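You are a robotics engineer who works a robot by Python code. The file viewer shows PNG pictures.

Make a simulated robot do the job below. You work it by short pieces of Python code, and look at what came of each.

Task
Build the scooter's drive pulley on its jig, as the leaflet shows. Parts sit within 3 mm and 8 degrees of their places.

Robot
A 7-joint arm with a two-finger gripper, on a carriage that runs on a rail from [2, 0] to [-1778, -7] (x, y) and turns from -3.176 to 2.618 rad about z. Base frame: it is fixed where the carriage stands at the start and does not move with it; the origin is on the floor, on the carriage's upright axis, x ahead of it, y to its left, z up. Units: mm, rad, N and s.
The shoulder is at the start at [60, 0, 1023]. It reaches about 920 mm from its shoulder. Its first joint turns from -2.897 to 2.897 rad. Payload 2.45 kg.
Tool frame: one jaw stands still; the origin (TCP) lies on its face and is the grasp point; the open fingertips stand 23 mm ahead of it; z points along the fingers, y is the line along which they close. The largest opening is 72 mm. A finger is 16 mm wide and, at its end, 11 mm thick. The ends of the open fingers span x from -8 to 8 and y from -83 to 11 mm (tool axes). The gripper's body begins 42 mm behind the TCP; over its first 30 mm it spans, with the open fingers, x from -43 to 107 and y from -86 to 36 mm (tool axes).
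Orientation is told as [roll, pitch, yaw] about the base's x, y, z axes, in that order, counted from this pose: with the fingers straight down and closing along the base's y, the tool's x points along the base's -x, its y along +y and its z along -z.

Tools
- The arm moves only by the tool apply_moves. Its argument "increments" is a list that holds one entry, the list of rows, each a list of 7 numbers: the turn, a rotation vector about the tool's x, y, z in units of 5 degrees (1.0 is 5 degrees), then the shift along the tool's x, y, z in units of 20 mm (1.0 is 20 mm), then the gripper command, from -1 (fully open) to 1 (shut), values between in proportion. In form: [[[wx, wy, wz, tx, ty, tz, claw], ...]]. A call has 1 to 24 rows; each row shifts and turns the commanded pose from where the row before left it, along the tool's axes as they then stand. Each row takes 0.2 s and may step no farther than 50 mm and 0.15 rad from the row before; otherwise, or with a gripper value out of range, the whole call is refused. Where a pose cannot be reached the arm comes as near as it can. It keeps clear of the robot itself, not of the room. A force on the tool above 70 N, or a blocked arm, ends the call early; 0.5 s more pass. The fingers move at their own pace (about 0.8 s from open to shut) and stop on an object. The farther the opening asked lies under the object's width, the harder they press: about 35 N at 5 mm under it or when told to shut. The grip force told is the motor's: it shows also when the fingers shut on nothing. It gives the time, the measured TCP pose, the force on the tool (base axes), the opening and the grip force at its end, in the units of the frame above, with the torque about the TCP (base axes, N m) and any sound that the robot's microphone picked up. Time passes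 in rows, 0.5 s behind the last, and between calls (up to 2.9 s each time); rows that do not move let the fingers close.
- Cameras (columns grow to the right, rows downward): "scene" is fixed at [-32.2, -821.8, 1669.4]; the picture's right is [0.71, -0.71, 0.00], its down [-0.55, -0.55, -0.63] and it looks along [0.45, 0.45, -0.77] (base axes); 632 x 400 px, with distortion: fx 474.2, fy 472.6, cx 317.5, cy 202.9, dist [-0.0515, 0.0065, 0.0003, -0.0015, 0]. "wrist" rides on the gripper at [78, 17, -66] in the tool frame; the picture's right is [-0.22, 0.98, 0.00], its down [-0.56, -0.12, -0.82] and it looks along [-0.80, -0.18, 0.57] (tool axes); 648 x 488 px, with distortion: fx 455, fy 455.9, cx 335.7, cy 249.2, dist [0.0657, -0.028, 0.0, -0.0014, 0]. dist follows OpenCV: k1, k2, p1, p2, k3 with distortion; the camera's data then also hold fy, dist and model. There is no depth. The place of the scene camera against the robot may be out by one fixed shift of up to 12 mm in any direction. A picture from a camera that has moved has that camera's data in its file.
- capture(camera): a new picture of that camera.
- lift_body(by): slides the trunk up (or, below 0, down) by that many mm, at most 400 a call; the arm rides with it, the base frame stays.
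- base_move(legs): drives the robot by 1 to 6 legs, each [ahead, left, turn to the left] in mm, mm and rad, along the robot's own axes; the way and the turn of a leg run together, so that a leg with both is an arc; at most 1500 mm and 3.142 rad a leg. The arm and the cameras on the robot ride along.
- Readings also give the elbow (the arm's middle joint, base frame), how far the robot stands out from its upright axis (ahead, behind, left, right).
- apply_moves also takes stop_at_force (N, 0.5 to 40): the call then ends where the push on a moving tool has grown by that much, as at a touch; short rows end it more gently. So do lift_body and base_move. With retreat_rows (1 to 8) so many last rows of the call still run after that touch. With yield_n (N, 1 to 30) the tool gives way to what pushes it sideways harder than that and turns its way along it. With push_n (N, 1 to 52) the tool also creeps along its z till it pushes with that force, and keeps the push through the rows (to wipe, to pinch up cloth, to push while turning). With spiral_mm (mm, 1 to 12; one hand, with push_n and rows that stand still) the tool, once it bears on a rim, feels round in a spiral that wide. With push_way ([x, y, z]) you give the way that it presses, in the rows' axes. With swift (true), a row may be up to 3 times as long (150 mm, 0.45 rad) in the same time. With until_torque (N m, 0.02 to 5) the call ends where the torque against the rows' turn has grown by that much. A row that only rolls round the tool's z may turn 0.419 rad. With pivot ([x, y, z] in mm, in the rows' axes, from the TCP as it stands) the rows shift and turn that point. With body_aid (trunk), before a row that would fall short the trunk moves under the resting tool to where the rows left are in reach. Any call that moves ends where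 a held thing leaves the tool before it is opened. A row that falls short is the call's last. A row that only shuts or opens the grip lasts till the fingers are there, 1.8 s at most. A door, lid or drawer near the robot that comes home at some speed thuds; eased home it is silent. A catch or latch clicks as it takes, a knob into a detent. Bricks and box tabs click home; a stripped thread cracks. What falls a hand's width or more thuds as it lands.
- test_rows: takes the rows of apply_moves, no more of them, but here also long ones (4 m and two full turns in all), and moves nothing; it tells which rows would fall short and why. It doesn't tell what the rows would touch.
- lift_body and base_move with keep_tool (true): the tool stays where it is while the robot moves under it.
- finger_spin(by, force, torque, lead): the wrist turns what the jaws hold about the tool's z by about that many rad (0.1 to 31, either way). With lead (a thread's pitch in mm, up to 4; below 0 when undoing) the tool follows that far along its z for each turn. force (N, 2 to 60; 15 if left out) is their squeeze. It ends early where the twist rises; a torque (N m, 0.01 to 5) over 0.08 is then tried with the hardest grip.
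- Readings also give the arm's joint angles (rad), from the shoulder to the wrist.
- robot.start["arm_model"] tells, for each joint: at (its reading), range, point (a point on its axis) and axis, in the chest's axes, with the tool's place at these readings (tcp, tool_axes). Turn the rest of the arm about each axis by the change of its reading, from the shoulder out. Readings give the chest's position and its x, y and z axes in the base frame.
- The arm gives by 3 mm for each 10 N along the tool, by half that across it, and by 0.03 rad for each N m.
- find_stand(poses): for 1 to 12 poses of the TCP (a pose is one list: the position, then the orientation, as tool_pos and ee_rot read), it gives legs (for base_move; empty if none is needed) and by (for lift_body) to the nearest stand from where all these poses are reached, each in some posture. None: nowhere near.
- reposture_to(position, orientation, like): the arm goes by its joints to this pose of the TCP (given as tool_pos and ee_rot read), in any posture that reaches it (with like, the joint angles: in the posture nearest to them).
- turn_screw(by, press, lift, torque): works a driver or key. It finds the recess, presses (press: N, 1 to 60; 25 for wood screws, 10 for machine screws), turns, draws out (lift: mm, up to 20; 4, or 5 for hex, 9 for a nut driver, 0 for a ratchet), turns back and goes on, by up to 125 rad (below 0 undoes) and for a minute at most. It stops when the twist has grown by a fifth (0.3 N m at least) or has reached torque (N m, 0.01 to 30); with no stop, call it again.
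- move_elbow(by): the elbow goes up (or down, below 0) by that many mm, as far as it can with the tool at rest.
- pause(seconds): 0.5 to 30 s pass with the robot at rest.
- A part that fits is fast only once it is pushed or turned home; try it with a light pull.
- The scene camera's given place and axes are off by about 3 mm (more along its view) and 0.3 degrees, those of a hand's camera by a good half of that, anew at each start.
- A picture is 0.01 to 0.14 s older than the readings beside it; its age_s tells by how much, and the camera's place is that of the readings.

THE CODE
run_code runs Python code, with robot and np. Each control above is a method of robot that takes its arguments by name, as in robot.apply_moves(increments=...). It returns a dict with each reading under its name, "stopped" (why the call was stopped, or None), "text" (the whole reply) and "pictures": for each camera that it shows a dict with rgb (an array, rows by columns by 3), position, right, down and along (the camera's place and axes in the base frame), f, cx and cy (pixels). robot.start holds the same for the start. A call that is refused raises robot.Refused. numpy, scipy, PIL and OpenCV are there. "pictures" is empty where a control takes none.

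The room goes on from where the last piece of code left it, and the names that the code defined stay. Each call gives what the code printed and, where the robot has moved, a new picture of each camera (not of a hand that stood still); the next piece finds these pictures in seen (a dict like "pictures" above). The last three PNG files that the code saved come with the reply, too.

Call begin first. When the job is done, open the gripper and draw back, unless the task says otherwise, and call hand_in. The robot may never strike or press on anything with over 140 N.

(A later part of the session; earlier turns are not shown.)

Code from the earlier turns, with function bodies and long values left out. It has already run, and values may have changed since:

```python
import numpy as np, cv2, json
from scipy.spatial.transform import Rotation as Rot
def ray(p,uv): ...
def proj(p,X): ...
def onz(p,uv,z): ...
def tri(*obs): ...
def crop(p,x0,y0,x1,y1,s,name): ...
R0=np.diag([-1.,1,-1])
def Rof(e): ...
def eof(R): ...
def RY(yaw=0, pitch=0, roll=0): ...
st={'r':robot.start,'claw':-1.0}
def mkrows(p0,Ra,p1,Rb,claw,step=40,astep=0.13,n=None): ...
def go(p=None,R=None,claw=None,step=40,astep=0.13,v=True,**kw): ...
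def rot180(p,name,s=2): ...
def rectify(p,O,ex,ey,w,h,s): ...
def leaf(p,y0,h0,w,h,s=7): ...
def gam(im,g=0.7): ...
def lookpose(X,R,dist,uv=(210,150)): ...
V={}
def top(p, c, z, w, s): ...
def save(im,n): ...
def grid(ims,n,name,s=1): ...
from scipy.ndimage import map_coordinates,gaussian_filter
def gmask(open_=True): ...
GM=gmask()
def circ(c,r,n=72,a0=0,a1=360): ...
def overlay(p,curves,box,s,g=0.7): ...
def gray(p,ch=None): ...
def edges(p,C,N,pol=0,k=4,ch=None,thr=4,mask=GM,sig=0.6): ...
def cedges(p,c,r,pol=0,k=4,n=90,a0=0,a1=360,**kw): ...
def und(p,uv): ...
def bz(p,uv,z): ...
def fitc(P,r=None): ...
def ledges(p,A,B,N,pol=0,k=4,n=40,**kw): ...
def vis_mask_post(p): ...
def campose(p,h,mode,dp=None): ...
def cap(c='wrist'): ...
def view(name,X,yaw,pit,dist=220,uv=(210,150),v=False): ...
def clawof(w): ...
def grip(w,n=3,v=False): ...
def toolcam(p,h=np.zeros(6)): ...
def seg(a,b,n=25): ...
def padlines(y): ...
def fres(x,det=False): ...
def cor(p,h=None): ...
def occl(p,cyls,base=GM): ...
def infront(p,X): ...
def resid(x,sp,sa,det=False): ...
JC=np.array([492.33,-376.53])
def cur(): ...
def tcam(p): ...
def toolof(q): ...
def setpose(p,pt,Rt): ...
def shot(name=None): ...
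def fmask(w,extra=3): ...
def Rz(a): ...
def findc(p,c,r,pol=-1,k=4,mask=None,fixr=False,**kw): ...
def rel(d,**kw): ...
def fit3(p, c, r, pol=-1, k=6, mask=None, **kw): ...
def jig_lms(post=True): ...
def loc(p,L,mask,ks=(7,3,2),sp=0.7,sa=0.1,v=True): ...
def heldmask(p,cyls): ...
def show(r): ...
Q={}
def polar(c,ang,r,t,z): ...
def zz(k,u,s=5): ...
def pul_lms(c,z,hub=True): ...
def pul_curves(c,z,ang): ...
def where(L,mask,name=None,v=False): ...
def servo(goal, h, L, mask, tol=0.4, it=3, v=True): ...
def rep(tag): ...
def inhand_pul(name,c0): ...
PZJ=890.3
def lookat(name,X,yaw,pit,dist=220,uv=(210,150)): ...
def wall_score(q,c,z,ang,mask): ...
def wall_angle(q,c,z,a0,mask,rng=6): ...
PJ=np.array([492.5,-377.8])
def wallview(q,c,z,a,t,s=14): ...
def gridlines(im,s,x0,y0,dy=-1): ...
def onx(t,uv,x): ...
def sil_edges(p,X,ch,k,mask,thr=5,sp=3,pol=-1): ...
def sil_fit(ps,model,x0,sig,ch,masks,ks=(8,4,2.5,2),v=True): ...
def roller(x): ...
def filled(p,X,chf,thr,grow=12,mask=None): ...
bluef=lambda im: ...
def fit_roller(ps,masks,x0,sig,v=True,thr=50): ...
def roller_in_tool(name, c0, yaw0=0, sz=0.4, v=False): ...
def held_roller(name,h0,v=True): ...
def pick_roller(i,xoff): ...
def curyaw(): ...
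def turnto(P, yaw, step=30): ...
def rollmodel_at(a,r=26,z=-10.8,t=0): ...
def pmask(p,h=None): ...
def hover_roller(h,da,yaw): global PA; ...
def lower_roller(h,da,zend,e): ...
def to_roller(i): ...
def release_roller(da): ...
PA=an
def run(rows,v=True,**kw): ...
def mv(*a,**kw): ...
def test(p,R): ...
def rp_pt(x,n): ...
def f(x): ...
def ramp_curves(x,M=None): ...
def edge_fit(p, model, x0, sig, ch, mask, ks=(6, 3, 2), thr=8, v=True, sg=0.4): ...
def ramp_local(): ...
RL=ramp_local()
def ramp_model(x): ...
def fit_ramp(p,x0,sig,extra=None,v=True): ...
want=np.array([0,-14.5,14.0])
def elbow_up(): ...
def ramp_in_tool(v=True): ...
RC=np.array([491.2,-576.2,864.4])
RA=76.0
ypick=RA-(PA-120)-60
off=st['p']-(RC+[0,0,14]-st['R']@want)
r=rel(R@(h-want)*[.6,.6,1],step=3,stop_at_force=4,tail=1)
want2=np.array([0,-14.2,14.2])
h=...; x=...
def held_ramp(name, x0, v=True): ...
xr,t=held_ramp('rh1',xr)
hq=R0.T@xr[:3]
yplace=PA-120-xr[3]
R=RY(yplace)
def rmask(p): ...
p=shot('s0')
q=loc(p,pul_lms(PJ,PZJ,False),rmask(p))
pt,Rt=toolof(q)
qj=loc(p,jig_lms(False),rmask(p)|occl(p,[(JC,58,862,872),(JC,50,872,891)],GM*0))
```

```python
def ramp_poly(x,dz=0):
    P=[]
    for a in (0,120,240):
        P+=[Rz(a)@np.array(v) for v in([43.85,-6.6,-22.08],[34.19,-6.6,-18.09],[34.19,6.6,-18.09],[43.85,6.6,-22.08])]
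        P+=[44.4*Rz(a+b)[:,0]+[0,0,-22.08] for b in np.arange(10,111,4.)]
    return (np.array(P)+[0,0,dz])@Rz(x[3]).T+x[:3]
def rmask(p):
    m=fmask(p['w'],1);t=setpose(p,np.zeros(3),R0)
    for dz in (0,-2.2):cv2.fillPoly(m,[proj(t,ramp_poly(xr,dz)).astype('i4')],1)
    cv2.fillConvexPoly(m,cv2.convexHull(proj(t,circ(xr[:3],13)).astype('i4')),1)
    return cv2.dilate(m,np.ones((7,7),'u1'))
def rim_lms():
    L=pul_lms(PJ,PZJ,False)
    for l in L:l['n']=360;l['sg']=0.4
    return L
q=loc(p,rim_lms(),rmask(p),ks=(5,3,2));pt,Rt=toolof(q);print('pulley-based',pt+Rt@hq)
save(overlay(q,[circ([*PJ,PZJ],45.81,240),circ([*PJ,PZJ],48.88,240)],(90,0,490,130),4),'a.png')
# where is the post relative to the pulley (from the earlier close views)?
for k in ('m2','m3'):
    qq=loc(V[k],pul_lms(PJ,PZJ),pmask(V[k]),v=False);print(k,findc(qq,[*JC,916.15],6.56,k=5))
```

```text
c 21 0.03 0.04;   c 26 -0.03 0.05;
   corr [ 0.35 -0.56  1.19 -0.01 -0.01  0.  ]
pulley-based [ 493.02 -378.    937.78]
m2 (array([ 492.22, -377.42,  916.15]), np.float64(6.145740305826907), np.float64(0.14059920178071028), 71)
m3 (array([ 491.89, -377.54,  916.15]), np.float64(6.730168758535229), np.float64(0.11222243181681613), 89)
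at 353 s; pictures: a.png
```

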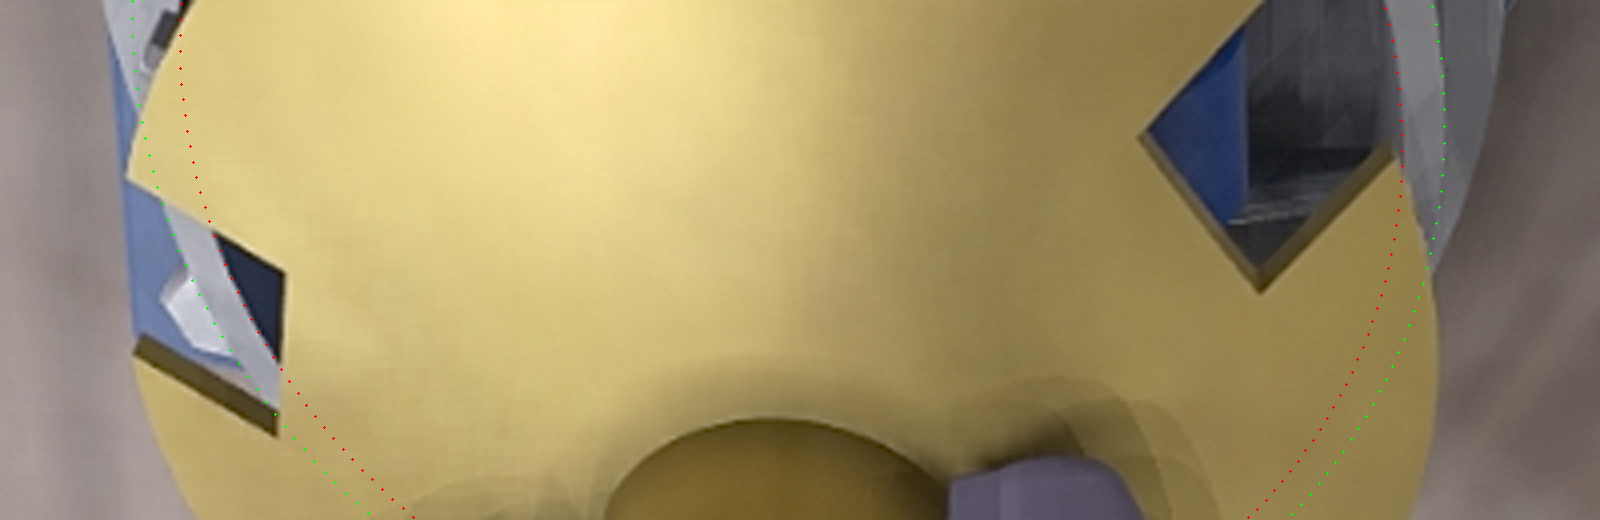

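```python
PT=np.array([492.2,-377.4])
e=servo([*PT,933],hq,rim_lms(),rmask,tol=0.6,it=2)
r=rel([e[0]*.5,e[1]*.5,-11+e[2]],step=1.2,stop_at_force=6,tail=3,v=True)
pt,Rt=where(rim_lms(),rmask,'s1',True);print(pt+Rt@hq);q=st['q']
save(overlay(q,pul_curves(PJ,PZJ,PA),(80,0,500,260),4),'a.png')
```

```text
servo err [-0.8   0.57 -4.77] rot [ 0.11 -0.29  0.15]
  servo err [-0.06 -0.   -0.7 ] rot [ 0.16 -0.29  0.23]
t 356.9 pos [ 502.3 -369.4  937.1] rot [  0.1   0.  -59.4] F [-1.9, -1.36, -0.68] M [-0.07, 0.05, 0.01] w 24.8 g 34.9 stop  q [-0.03  0.72  0.16  1.57 -0.41  1.01  0.25]
   c 29 -0.0 0.03;   c 38 -0.01 0.06;
   corr [-0.08 -0.96 -0.11 -0.    0.    0.  ]
[ 491.98 -377.38  922.39]
at 357 s; pictures: scene, wrist, a.png
```

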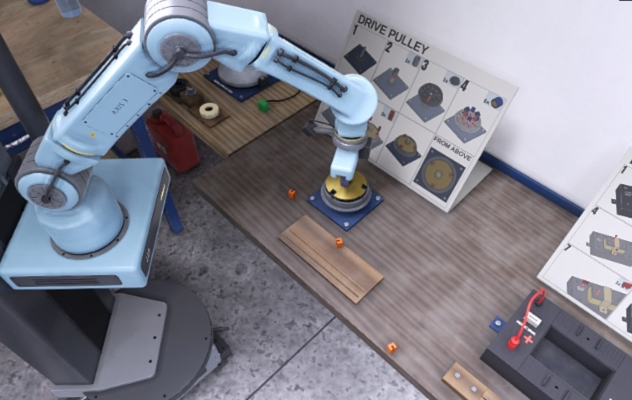

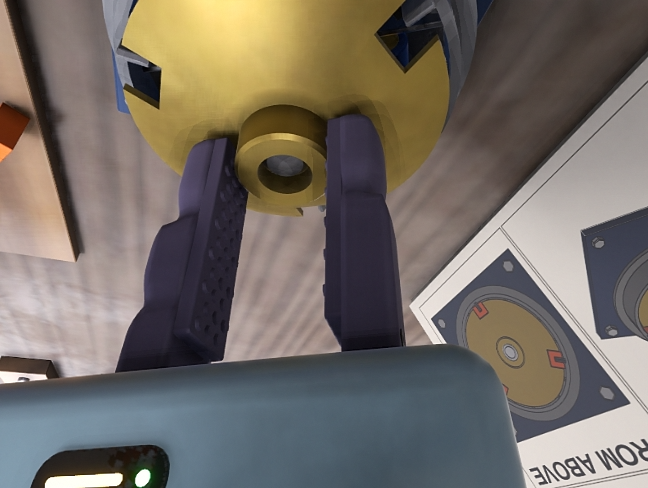

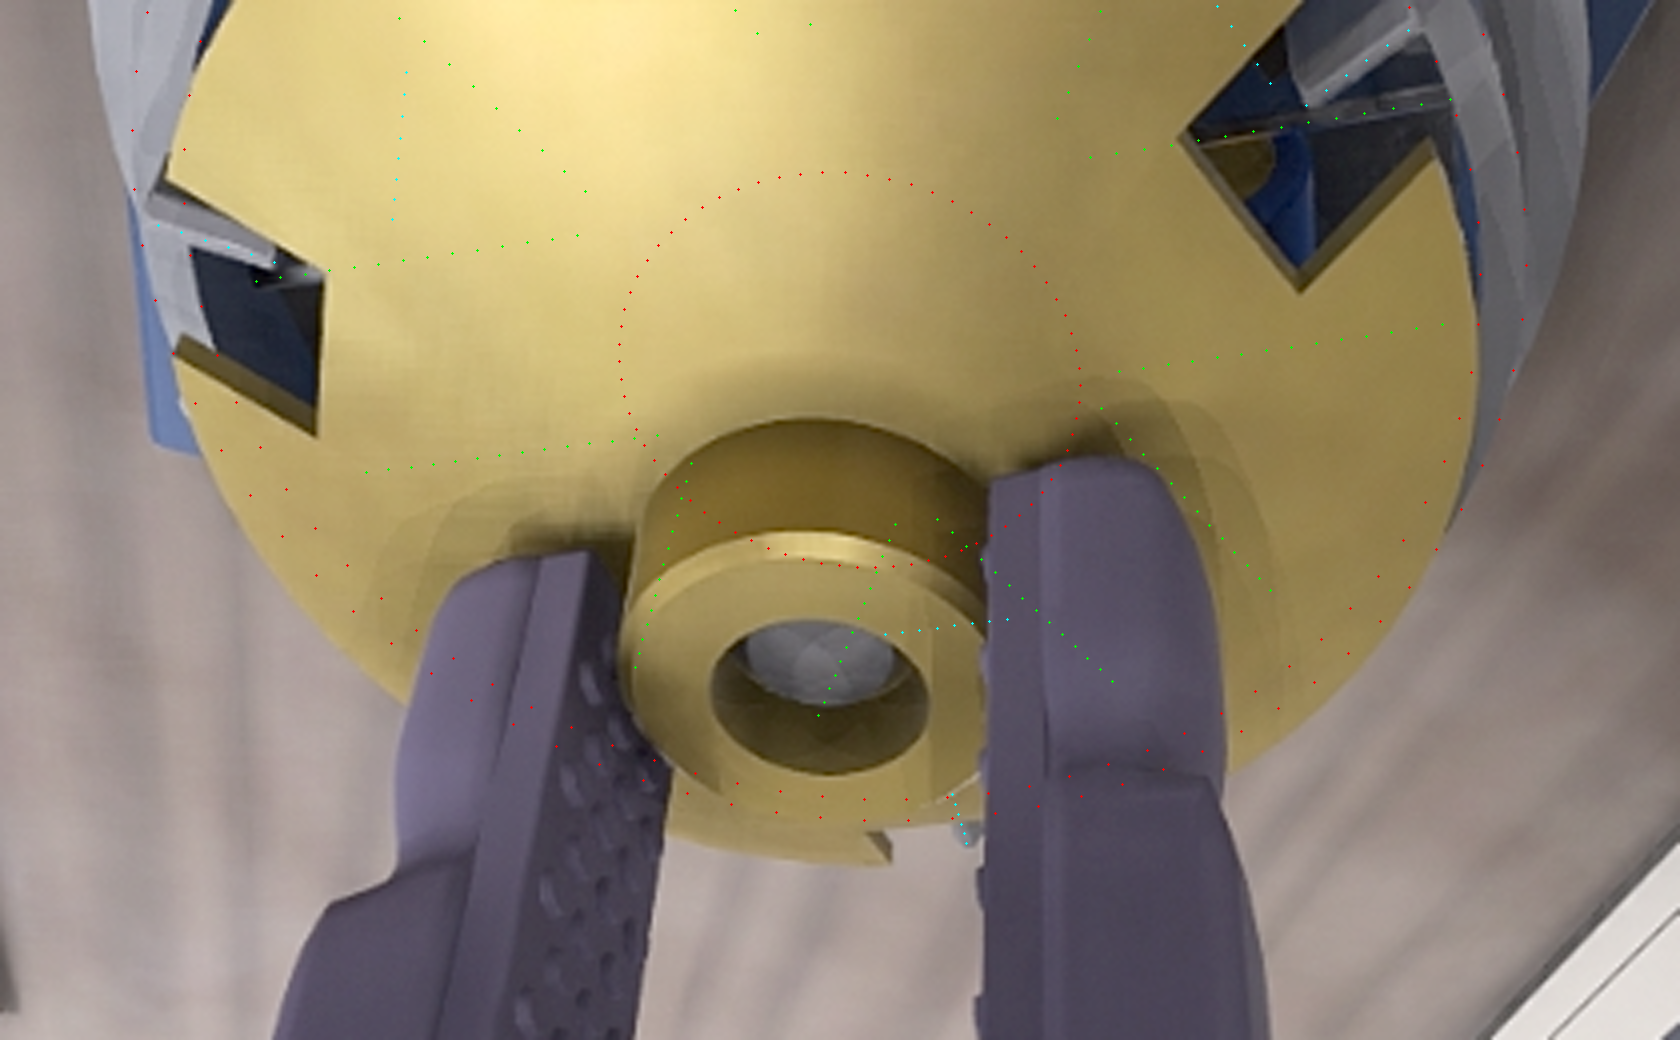

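```python
r=rel([-0.4,-0.3,-15],step=1.5,stop_at_force=6,tail=3,v=True)
pt,Rt=where(rim_lms(),rmask,'s2',True);print(pt+Rt@hq);q=st['q']
xw=fit_ramp(q,[*(pt+Rt@hq),PA-120,0,0],[1,1,1,2,.5,.5])
save(overlay(q,pul_curves(PJ,PZJ,PA),(80,0,500,260),4),'a.png')
def ribview(q,a,z,s=25):
    return gam(rectify(q,polar(PJ,a,52,12,z),-Rz(a)[:,1],-Rz(a)[:,0],24,22,s))
grid([ribview(q,a,PZJ+5.7) for a in(PA-120,PA)],2,'b.png')
```

```text
t 358.5 pos [ 504.4 -370.2  931.8] rot [  0.1   0.1 -59.4] F [-1.3, -0.5, -1.6] M [0.03, 0.0, 0.0] w 24.8 g 34.9 stop stopped in row 6: the force on the tool changed by as much a q [-0.03  0.73  0.16  1.57 -0.41  1.    0.26]
   c 36 0.0 0.03;   c 66 -0.02 0.05;
   corr [-0.58 -0.34  0.13  0.    0.    0.  ]
[ 492.05 -377.63  917.26]
  fit [ 492.03 -377.55  917.18   58.      0.35   -0.05] n 128 med px 0.18
at 359 s; pictures: scene, wrist, a.png, b.png
```

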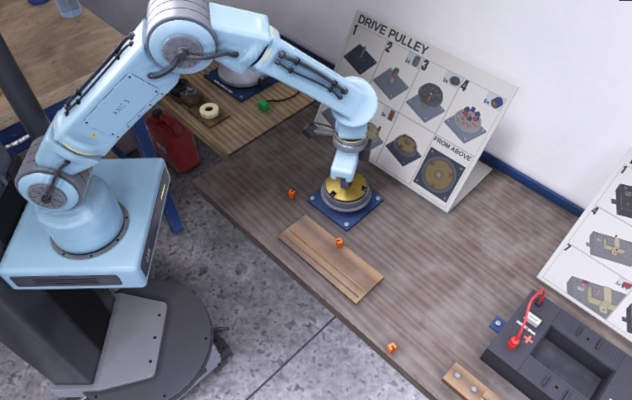

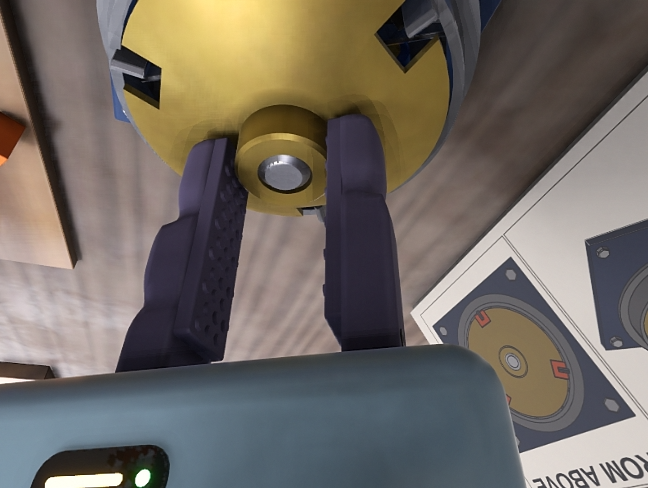

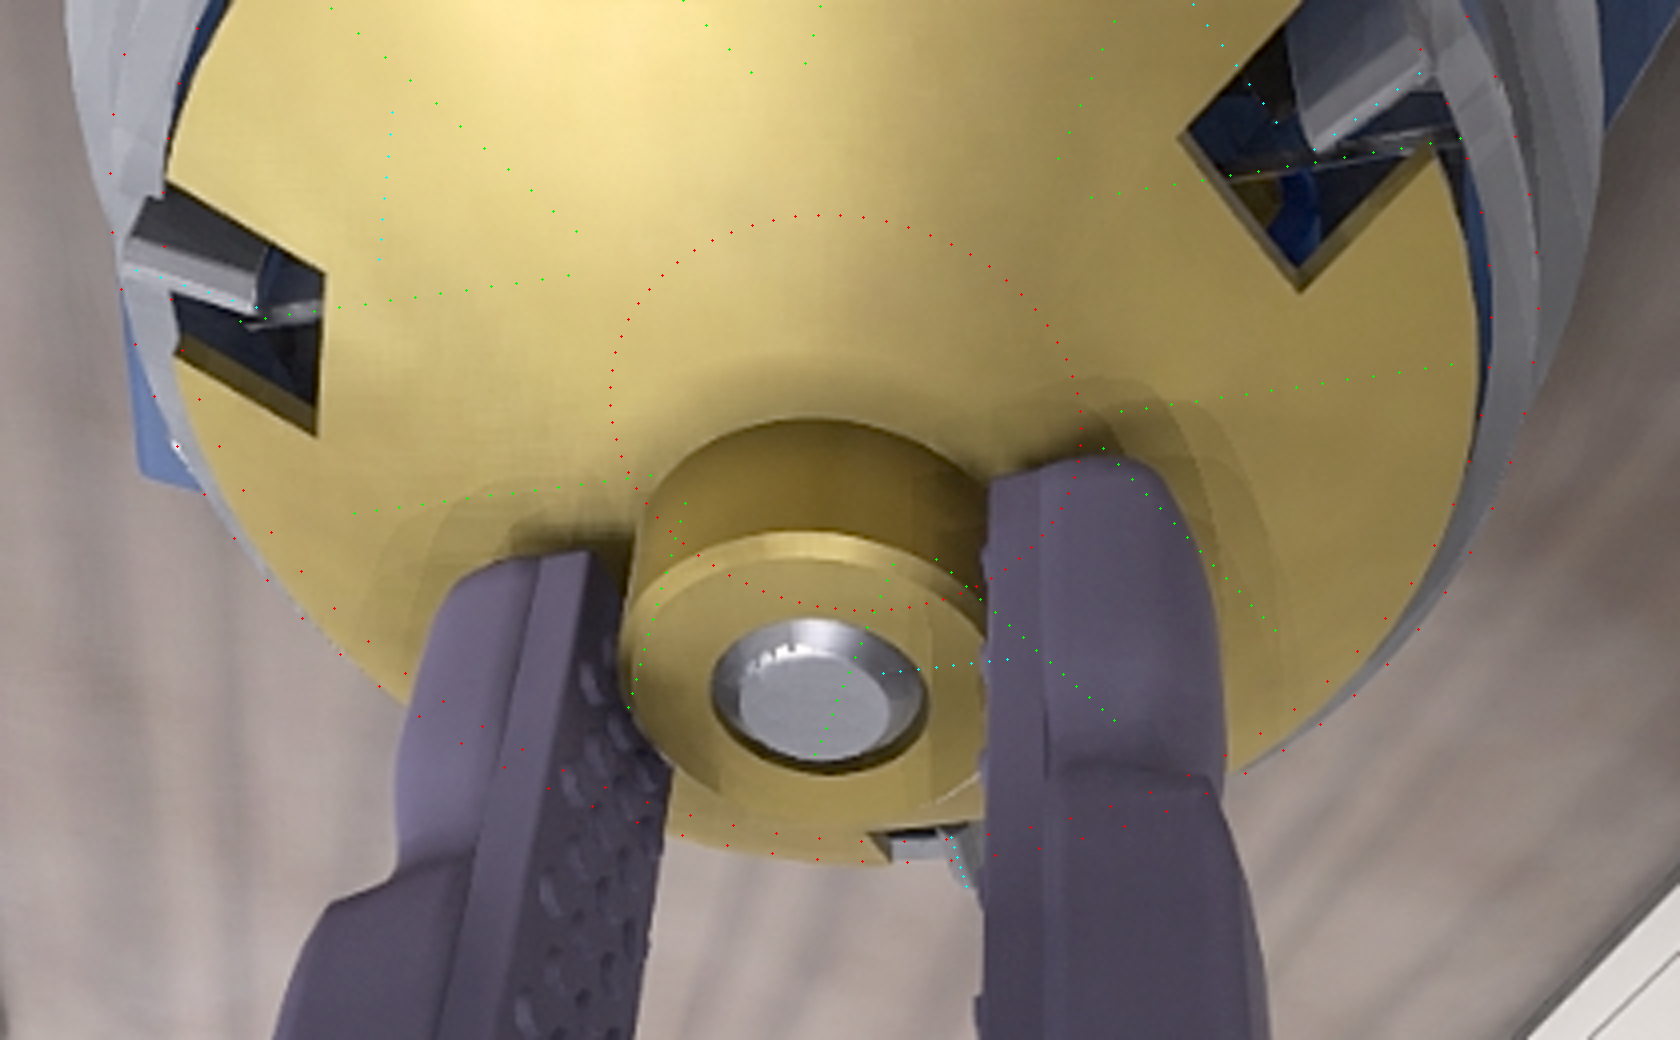

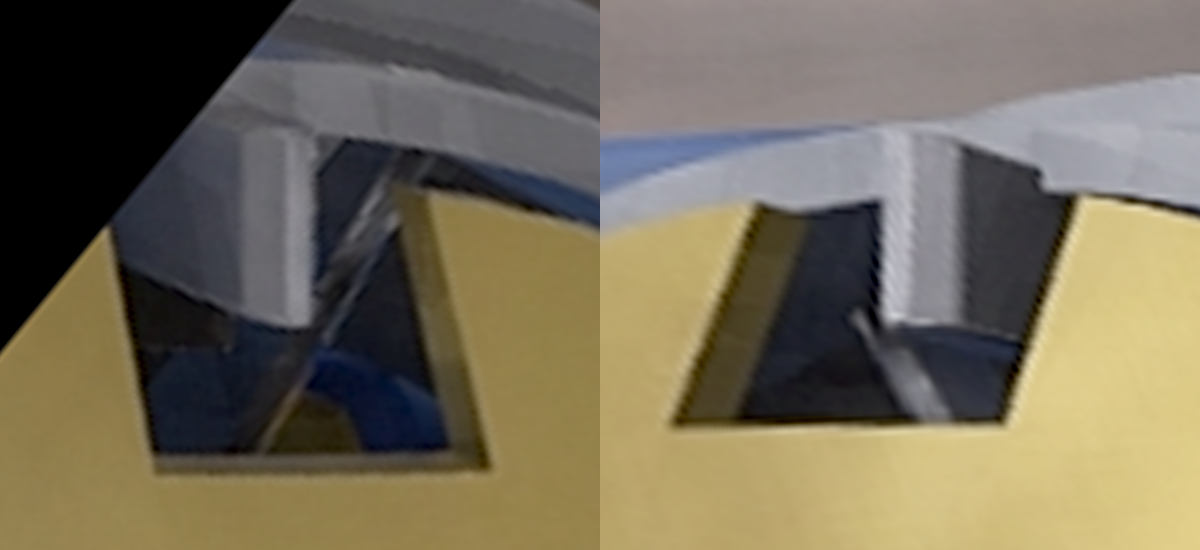

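```python
nn=len(RL[0])-72
def ramp_model2(x):
    P=RL[0].copy();P[nn:]-=RL[2][nn:]*x[6]
    M=Rot.from_rotvec(np.radians([x[4],x[5],0])).as_matrix()@Rz(x[3]);return P@M.T+x[:3],RL[1]@M.T,RL[2]@M.T,RL[3]
def fit_ramp2(p,x0,sig,extra=None,v=True):
    m=fmask(p['w'],2)
    if extra is not None:m=m|extra
    return edge_fit(p,ramp_model2,list(x0)+[0],list(sig)+[0.3],[1,1,-1.6],m,v=v)
for k in ('rh0','rh1','s0','s1','s2'):
    t=setpose(V[k],np.zeros(3),R0);x=fit_ramp2(t,xr,[2,1,2,2,1,1])
print('tool yaw',np.degrees(eof(Rt)))
```

```text
fit [  0.19 -13.04 -14.46 117.17   0.02   0.25   0.23] n 117 med px 0.1
  fit [  0.19 -13.03 -14.45 117.17   0.03   0.25   0.23] n 124 med px 0.12
  fit [  0.22 -13.04 -14.48 117.2    0.01   0.29   0.23] n 129 med px 0.12
  fit [  0.22 -13.05 -14.49 117.22   0.     0.25   0.22] n 129 med px 0.14
  fit [  0.19 -13.04 -14.51 117.26   0.02   0.24   0.17] n 128 med px 0.13
tool yaw [  0.19   0.12 -59.35]
at 359 s; pictures: none, as the robot has not moved
```

```python
def spin(deg,h,**kw):
    R1=Rz(deg)@st['R'];c=st['p']+st['R']@h;st['yaw']+=deg;return mv(c-R1@h,R1,**kw)
spin(-0.45,hq,tail=3,v=True)
F=np.array(st['r']['mean force']);r=rel([F[0]*.15,F[1]*.15,-9],step=1.5,stop_at_force=10,tail=3,v=True)
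pt,Rt=where(rim_lms(),rmask,'s3',True);print(pt+Rt@hq,np.degrees(eof(Rt)))
if not r['stopped']:
    F=np.array(st['r']['mean force']);r=rel([F[0]*.15,F[1]*.15,-9],step=1.0,stop_at_force=8,tail=3,v=True)
    pt,Rt=where(rim_lms(),rmask,'s4',True);print(pt+Rt@hq,np.degrees(eof(Rt)))
q=st['q'];save(overlay(q,pul_curves(PJ,PZJ,PA),(80,0,500,260),4),'a.png')
```

```text
t 359.4 pos [ 504.4 -370.2  931.7] rot [  0.    0.  -59.9] F [-2.28, -1.38, -0.98] M [-0.03, 0.02, 0.02] w 24.8 g 35.0 stop  q [-0.03  0.73  0.16  1.57 -0.41  1.    0.26]
t 361.6 pos [ 501.8 -369.8  922.3] rot [  0.1   0.  -59.9] F [1.11, -1.5, -1.35] M [-0.07, -0.01, 0.01] w 24.8 g 35.0 stop  q [-0.03  0.74  0.16  1.58 -0.4   0.98  0.27]
   c 166 0.02 0.03;   c 133 -0.03 0.04;
   corr [ 0.55 -0.55  0.    0.05 -0.03  0.  ]
[ 491.6  -377.41  908.12] [  0.14  -0.01 -59.89]
t 363.2 pos [ 501.9 -369.8  922.2] rot [  0.1   0.  -59.9] F [1.3, -1.0, 1.2] M [-0.02, -0.01, 0.03] w 24.8 g 34.7 stop stopped in row 5: the force on the tool changed by as much a q [-0.03  0.74  0.16  1.58 -0.4   0.98  0.27]
   c 169 0.01 0.03;   c 137 -0.02 0.03;
   corr [ 0.51 -0.55  0.04  0.05 -0.02  0.  ]
[ 491.71 -377.4   908.04] [  0.11   0.03 -59.9 ]
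at 363 s; pictures: scene, wrist, a.png
```

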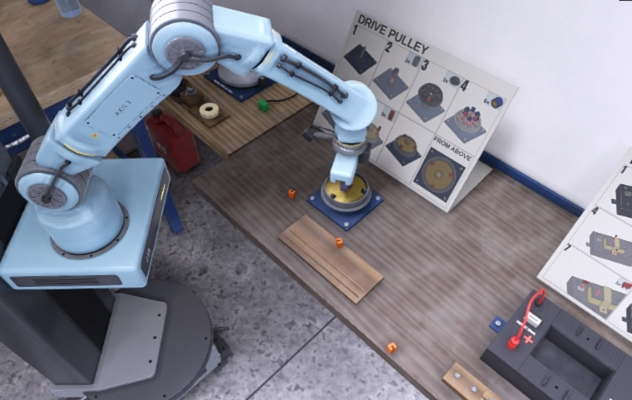

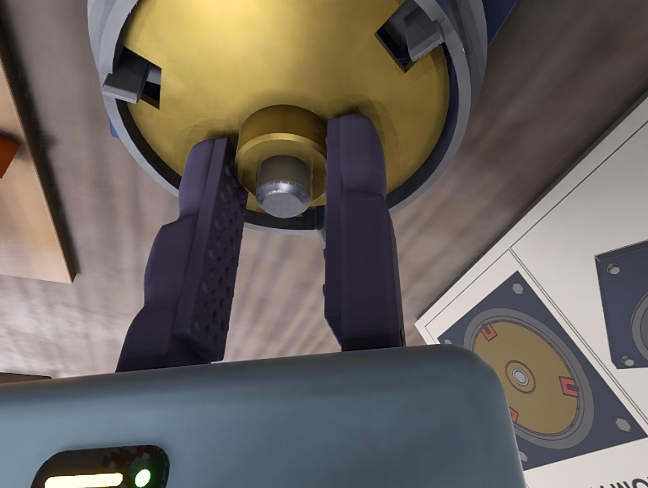

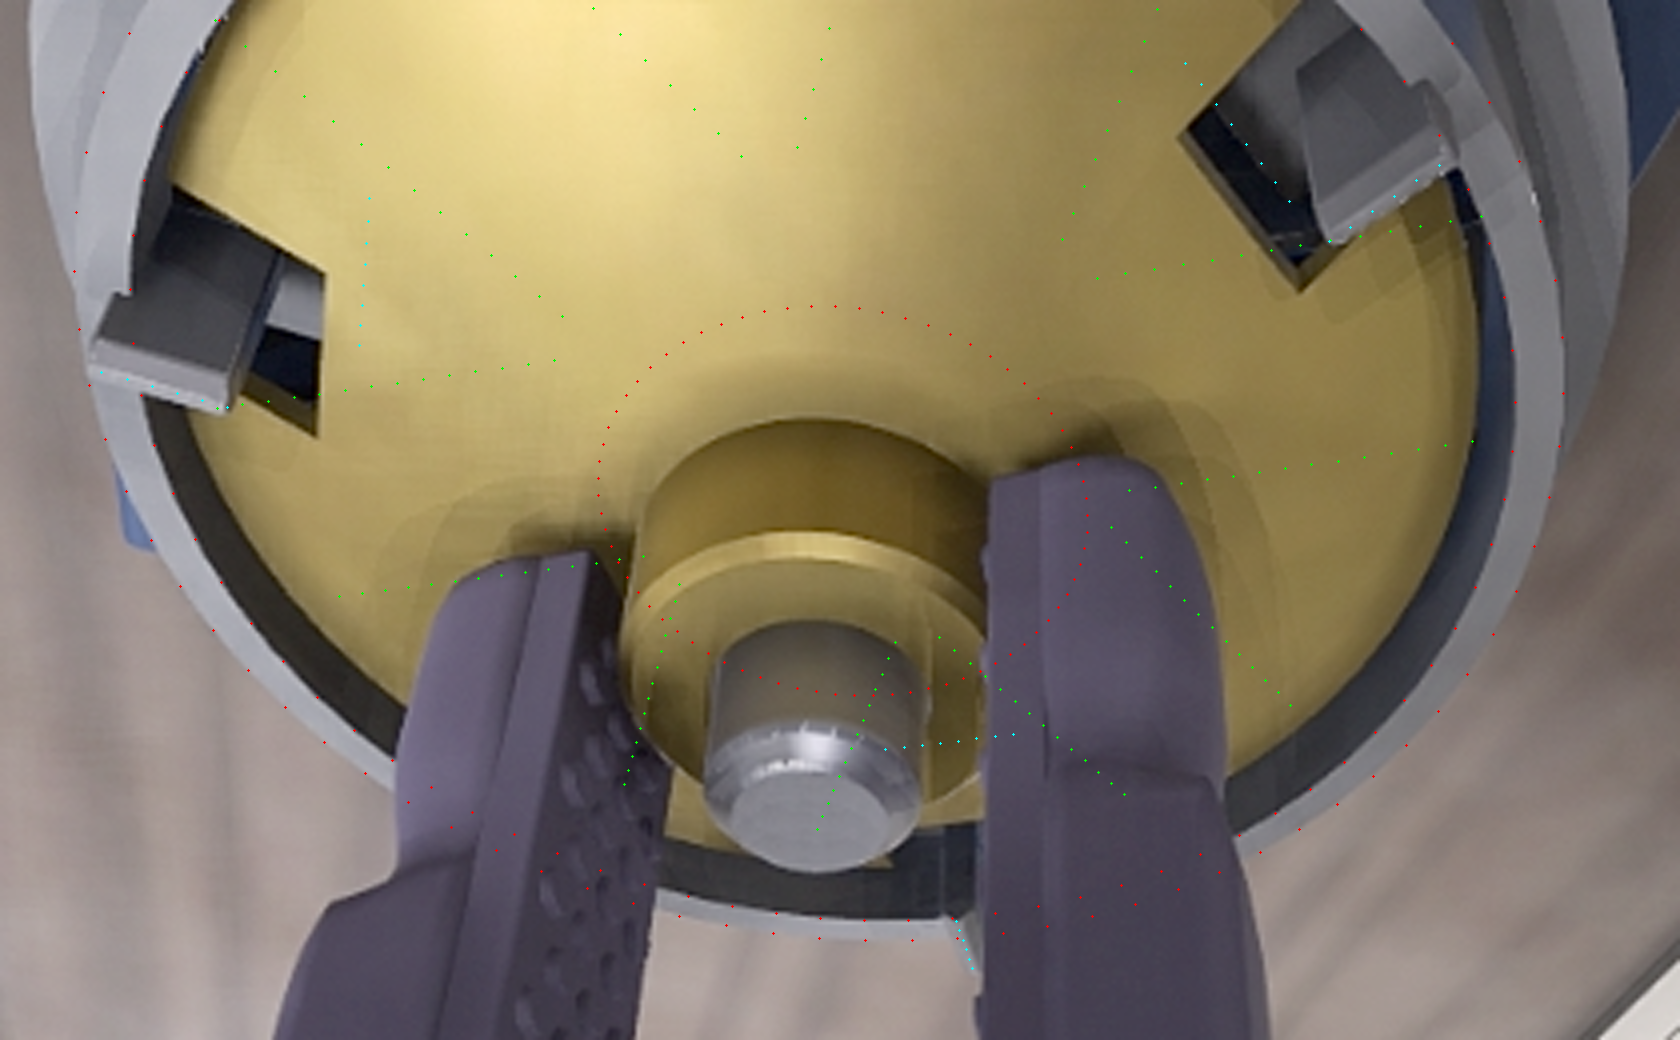

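```python
p=V['q3'];c=findc(p,[492.38,-575.65,864.2],7.03,1,3,ch=[1,1,-0.5])[0]
ims=[overlay(p,[circ(c,7.03),circ(c-[0,0,d],7.03)],(180,105,240,165),10) for d in (12,14,16)];grid(ims,3,'c.png')
grip(34,n=4,v=True);rel(st['R']@[0,2,0]);rel([0,0,25],step=8,stop_at_force=5);rel([0,0,45],step=20);grip(72)
def rib_score(q,a,z=5.7):
    g=gaussian_filter(gray(q),0.5);f=lambda dt:proj(q,seg(polar(PJ,a,40,dt,PZJ+z),polar(PJ,a,45.5,dt,PZJ+z),8))
    I=lambda u:map_coordinates(g,[u[:,1],u[:,0]],order=1).mean()
    return I(f(0))
def rim_mask(p): return occl(p,[(JC,14,892,909),(JC,8,890,919)],fmask(p['w']))
out=[]
for nm,yaw,pit in (('t0',-60,25),('t1',0,32)):
    p=lookat(nm,[*JC,890],yaw,pit,200,(205,140));st['yaw']=yaw
    q=loc(p,pul_lms(PJ,PZJ,False),rim_mask(p));V[nm]=q
    xw=fit_ramp2(q,[*PT,908,PA-120,0,0],[1,1,1,2,1,1],extra=occl(q,[(JC,8,908,919)],GM*0))
    out+=[ribview(q,a,PZJ+5.7,20) for a in(PA-120,PA,PA+120)]
    out+=[ribview(q,a,PZJ-0.4,20) for a in(PA-120,PA,PA+120)]
grid(out,3,'b.png')
```

```text
t 364.6 pos [ 502.  -369.7  922.2] rot [  0.1   0.  -59.9] F [0.24, 0.09, 0.14] M [0.02, -0.01, 0.01] w 33.7 g 0.1 stop  q [-0.03  0.74  0.16  1.58 -0.4   0.98  0.27]
   c 116 -0.0 0.04;   c 109 -0.01 0.05;
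   corr [ 0.17 -0.32  0.13  0.01 -0.02  0.01]
  fit [ 491.61 -377.35  907.73   57.43   -0.07    0.21    0.01] n 104 med px 0.09
   c 109 0.0 0.04;   c 102 -0.02 0.04;
   corr [-1.01 -1.   -0.05  0.02  0.02 -0.01]
  fit [ 491.67 -377.25  907.63   57.52   -0.35    0.23   -0.  ] n 106 med px 0.09
at 373 s; pictures: scene, wrist, c.png, b.png
```

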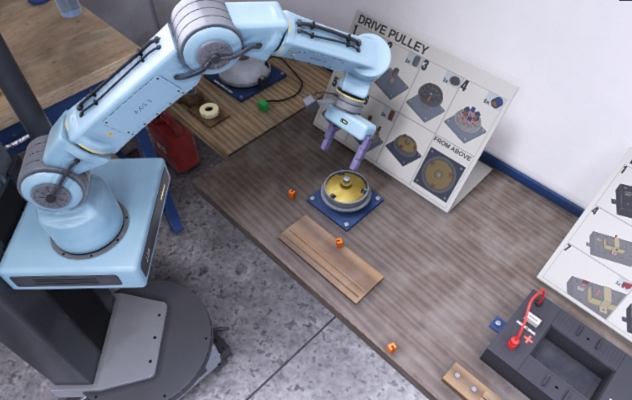

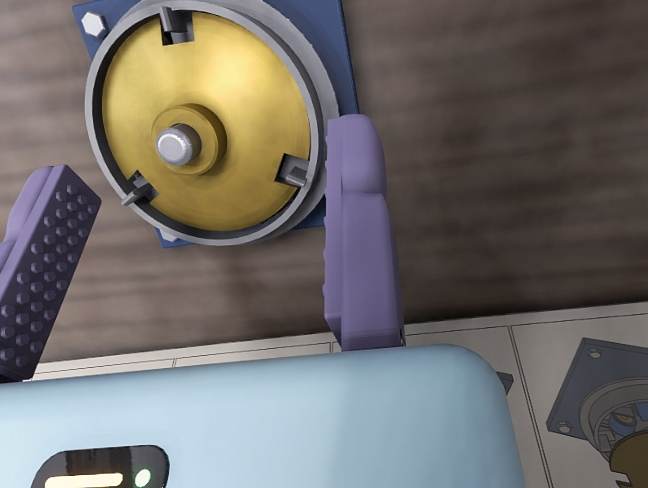

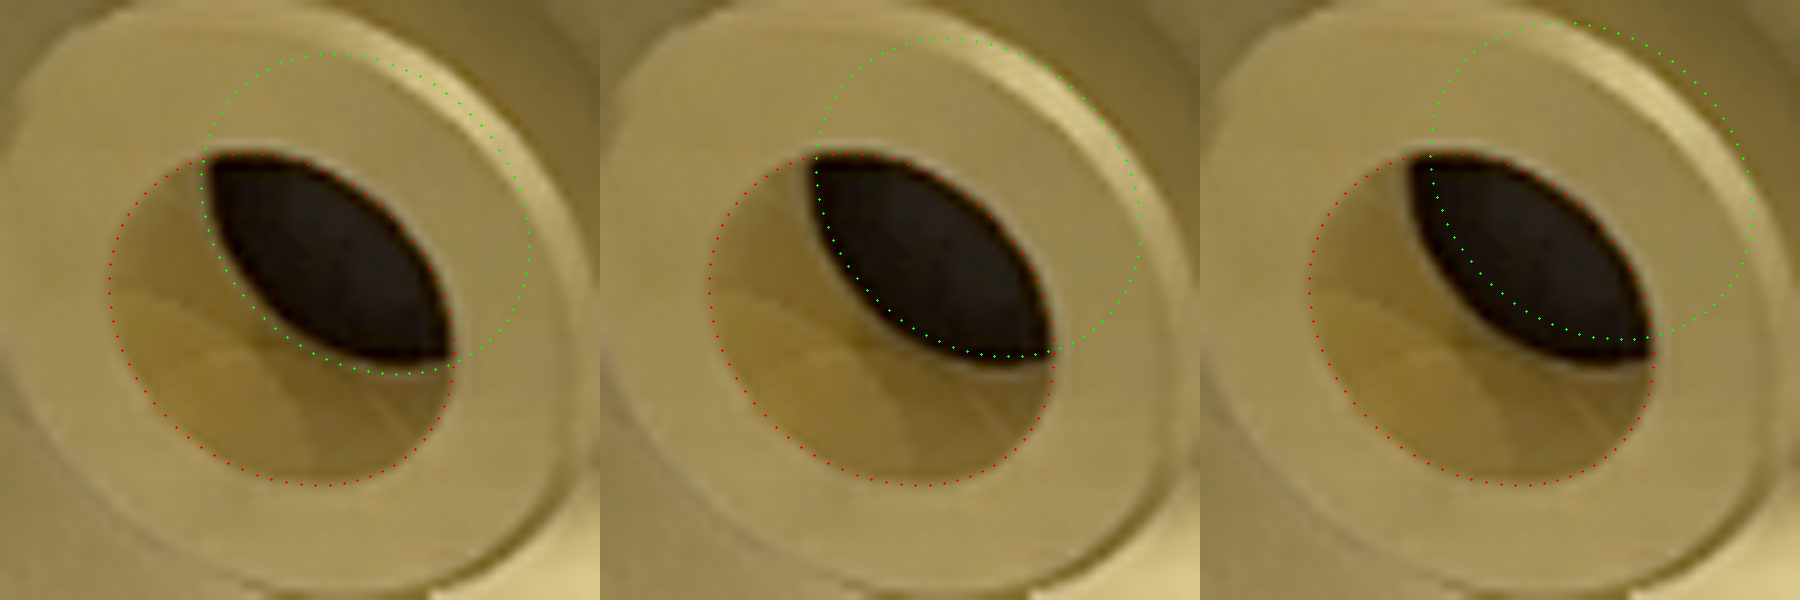

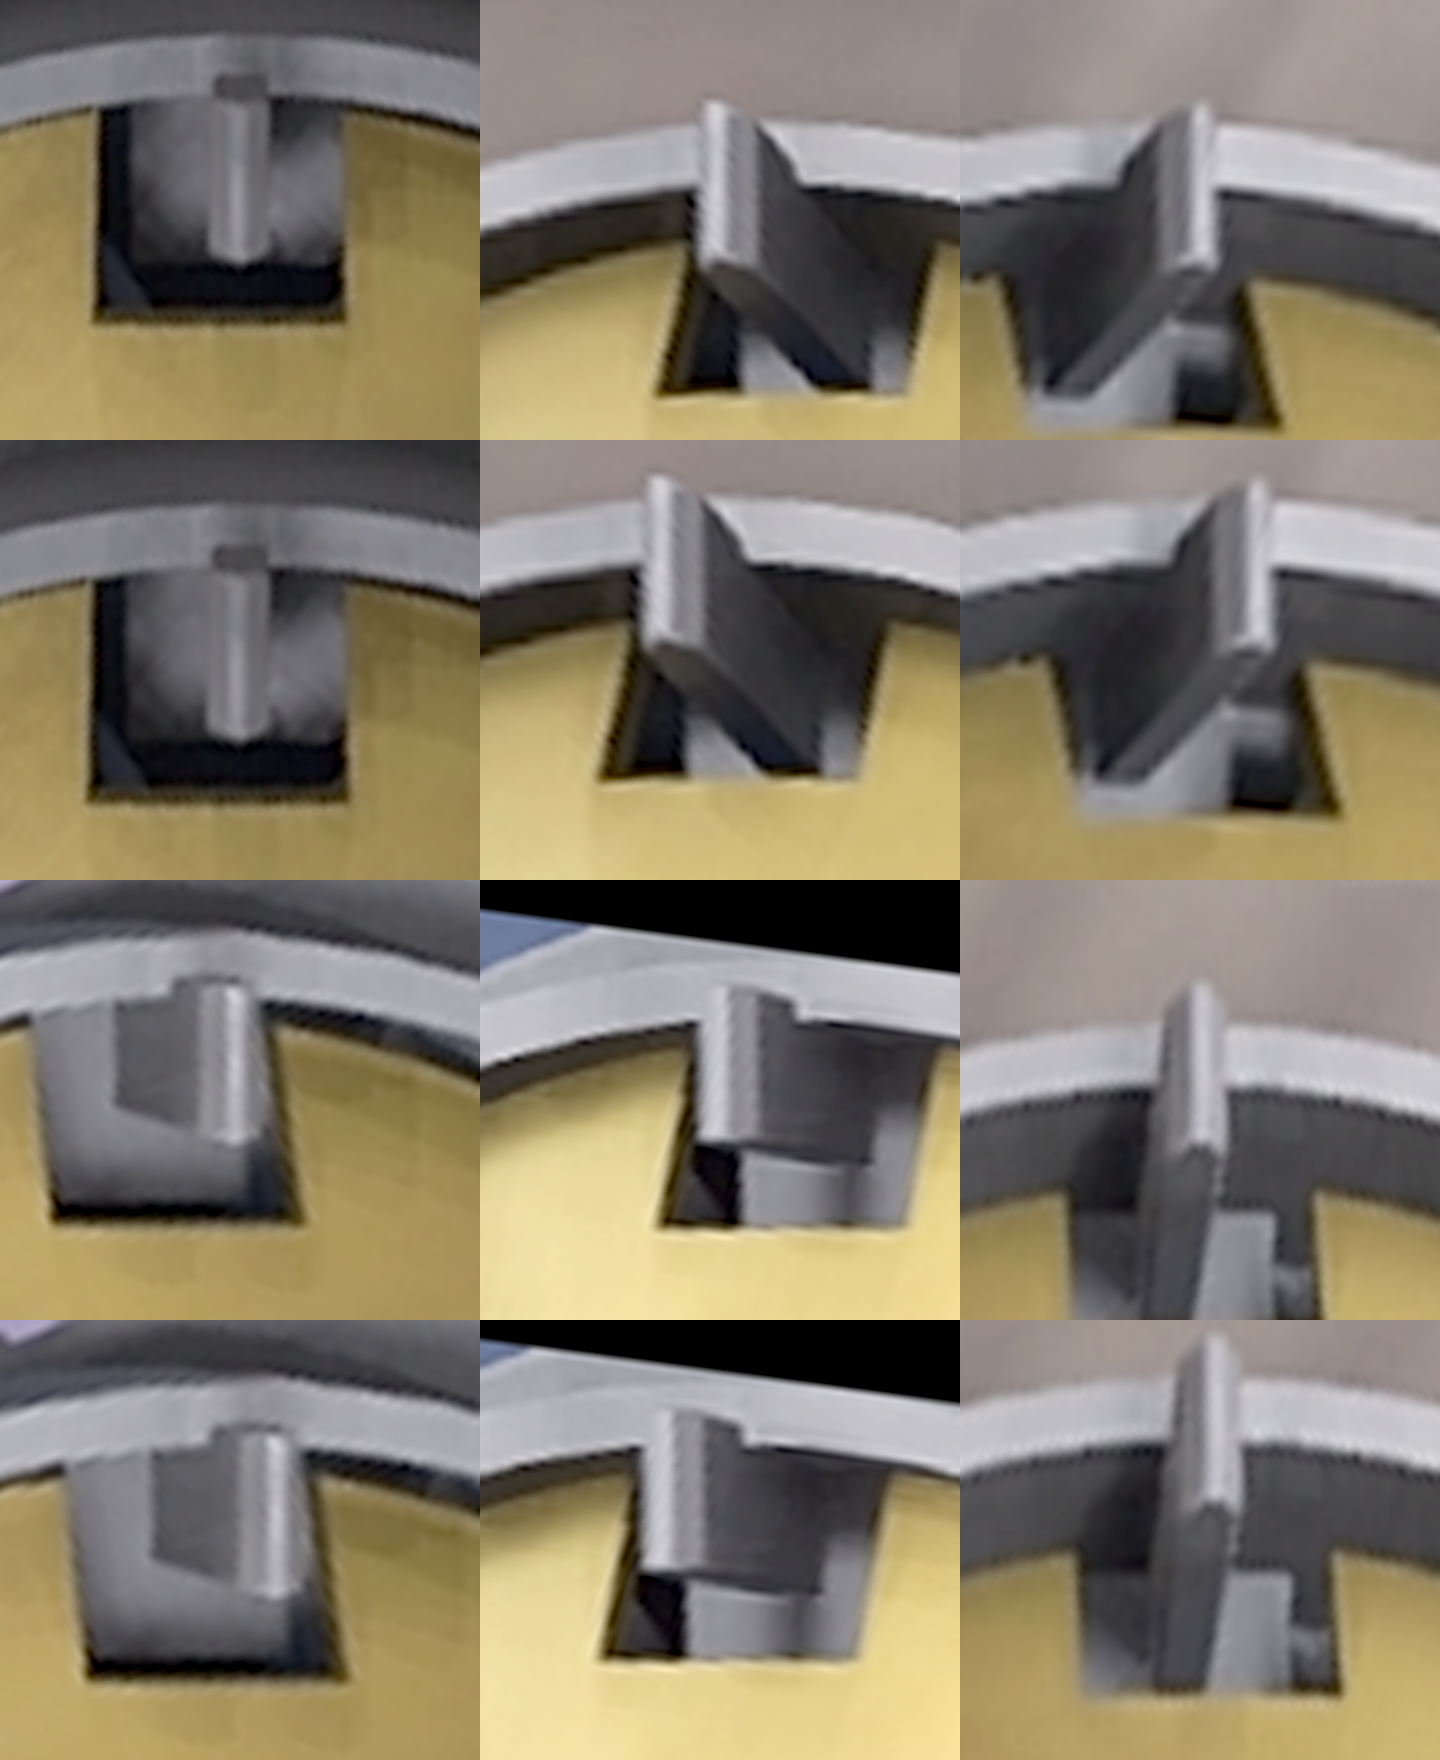

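```python
PLC=np.array([491.65,-377.3,907.7]);PLA=57.47
print(tri((Q['r0'],(125,262)),(Q['r3'],(287,273))),tri((Q['b0'],(174,205)),(Q['b1'],(138,143)),(Q['b2'],(171,88))))
S1=np.array([416,-283,852.]);S2=np.array([392,-462,858.])
mv(st['p']+[-40,0,10])
for nm,X,yaw,pit in (('u0',S1,0,20),('u1',S1,70,15),('u2',S1,-70,10),('u3',S1,-140,5)):
    lookat(nm,X,yaw,pit,175,(215,110));st['yaw']=yaw;print(nm,st['p'],st['r']['elbow'])
def zoomat(p,X,half=40,s=9):
    u=np.round(proj(p,X)[0]).astype(int);x0,y0=max(0,u[0]-half),max(0,u[1]-half);print(x0,y0);return cv2.resize(p['rgb'][y0:y0+2*half,x0:x0+2*half],None,fx=s,fy=s,interpolation=cv2.INTER_CUBIC)
grid([zoomat(V[k],S1) for k in('u0','u1','u2','u3')],2,'a.png')
```

```text
(array([ 390.64, -452.85,  868.17]), [0.53, 0.53]) (array([ 416.2 , -284.69,  859.97]), [1.36, 0.56, 0.83])
u0 [ 425.66 -235.09  920.54] [262.0, -206.3, 1321.7]
u1 [ 372.23 -263.19  921.13] [197.6, -202.5, 1360.7]
u2 [ 460.2  -264.37  921.18] [253.4, -211.0, 1325.3]
u3 [ 453.24 -314.29  920.71] [262.4, -182.1, 1335.1]
167 70
173 63
169 70
173 69
at 384 s; pictures: scene, wrist, a.png
```

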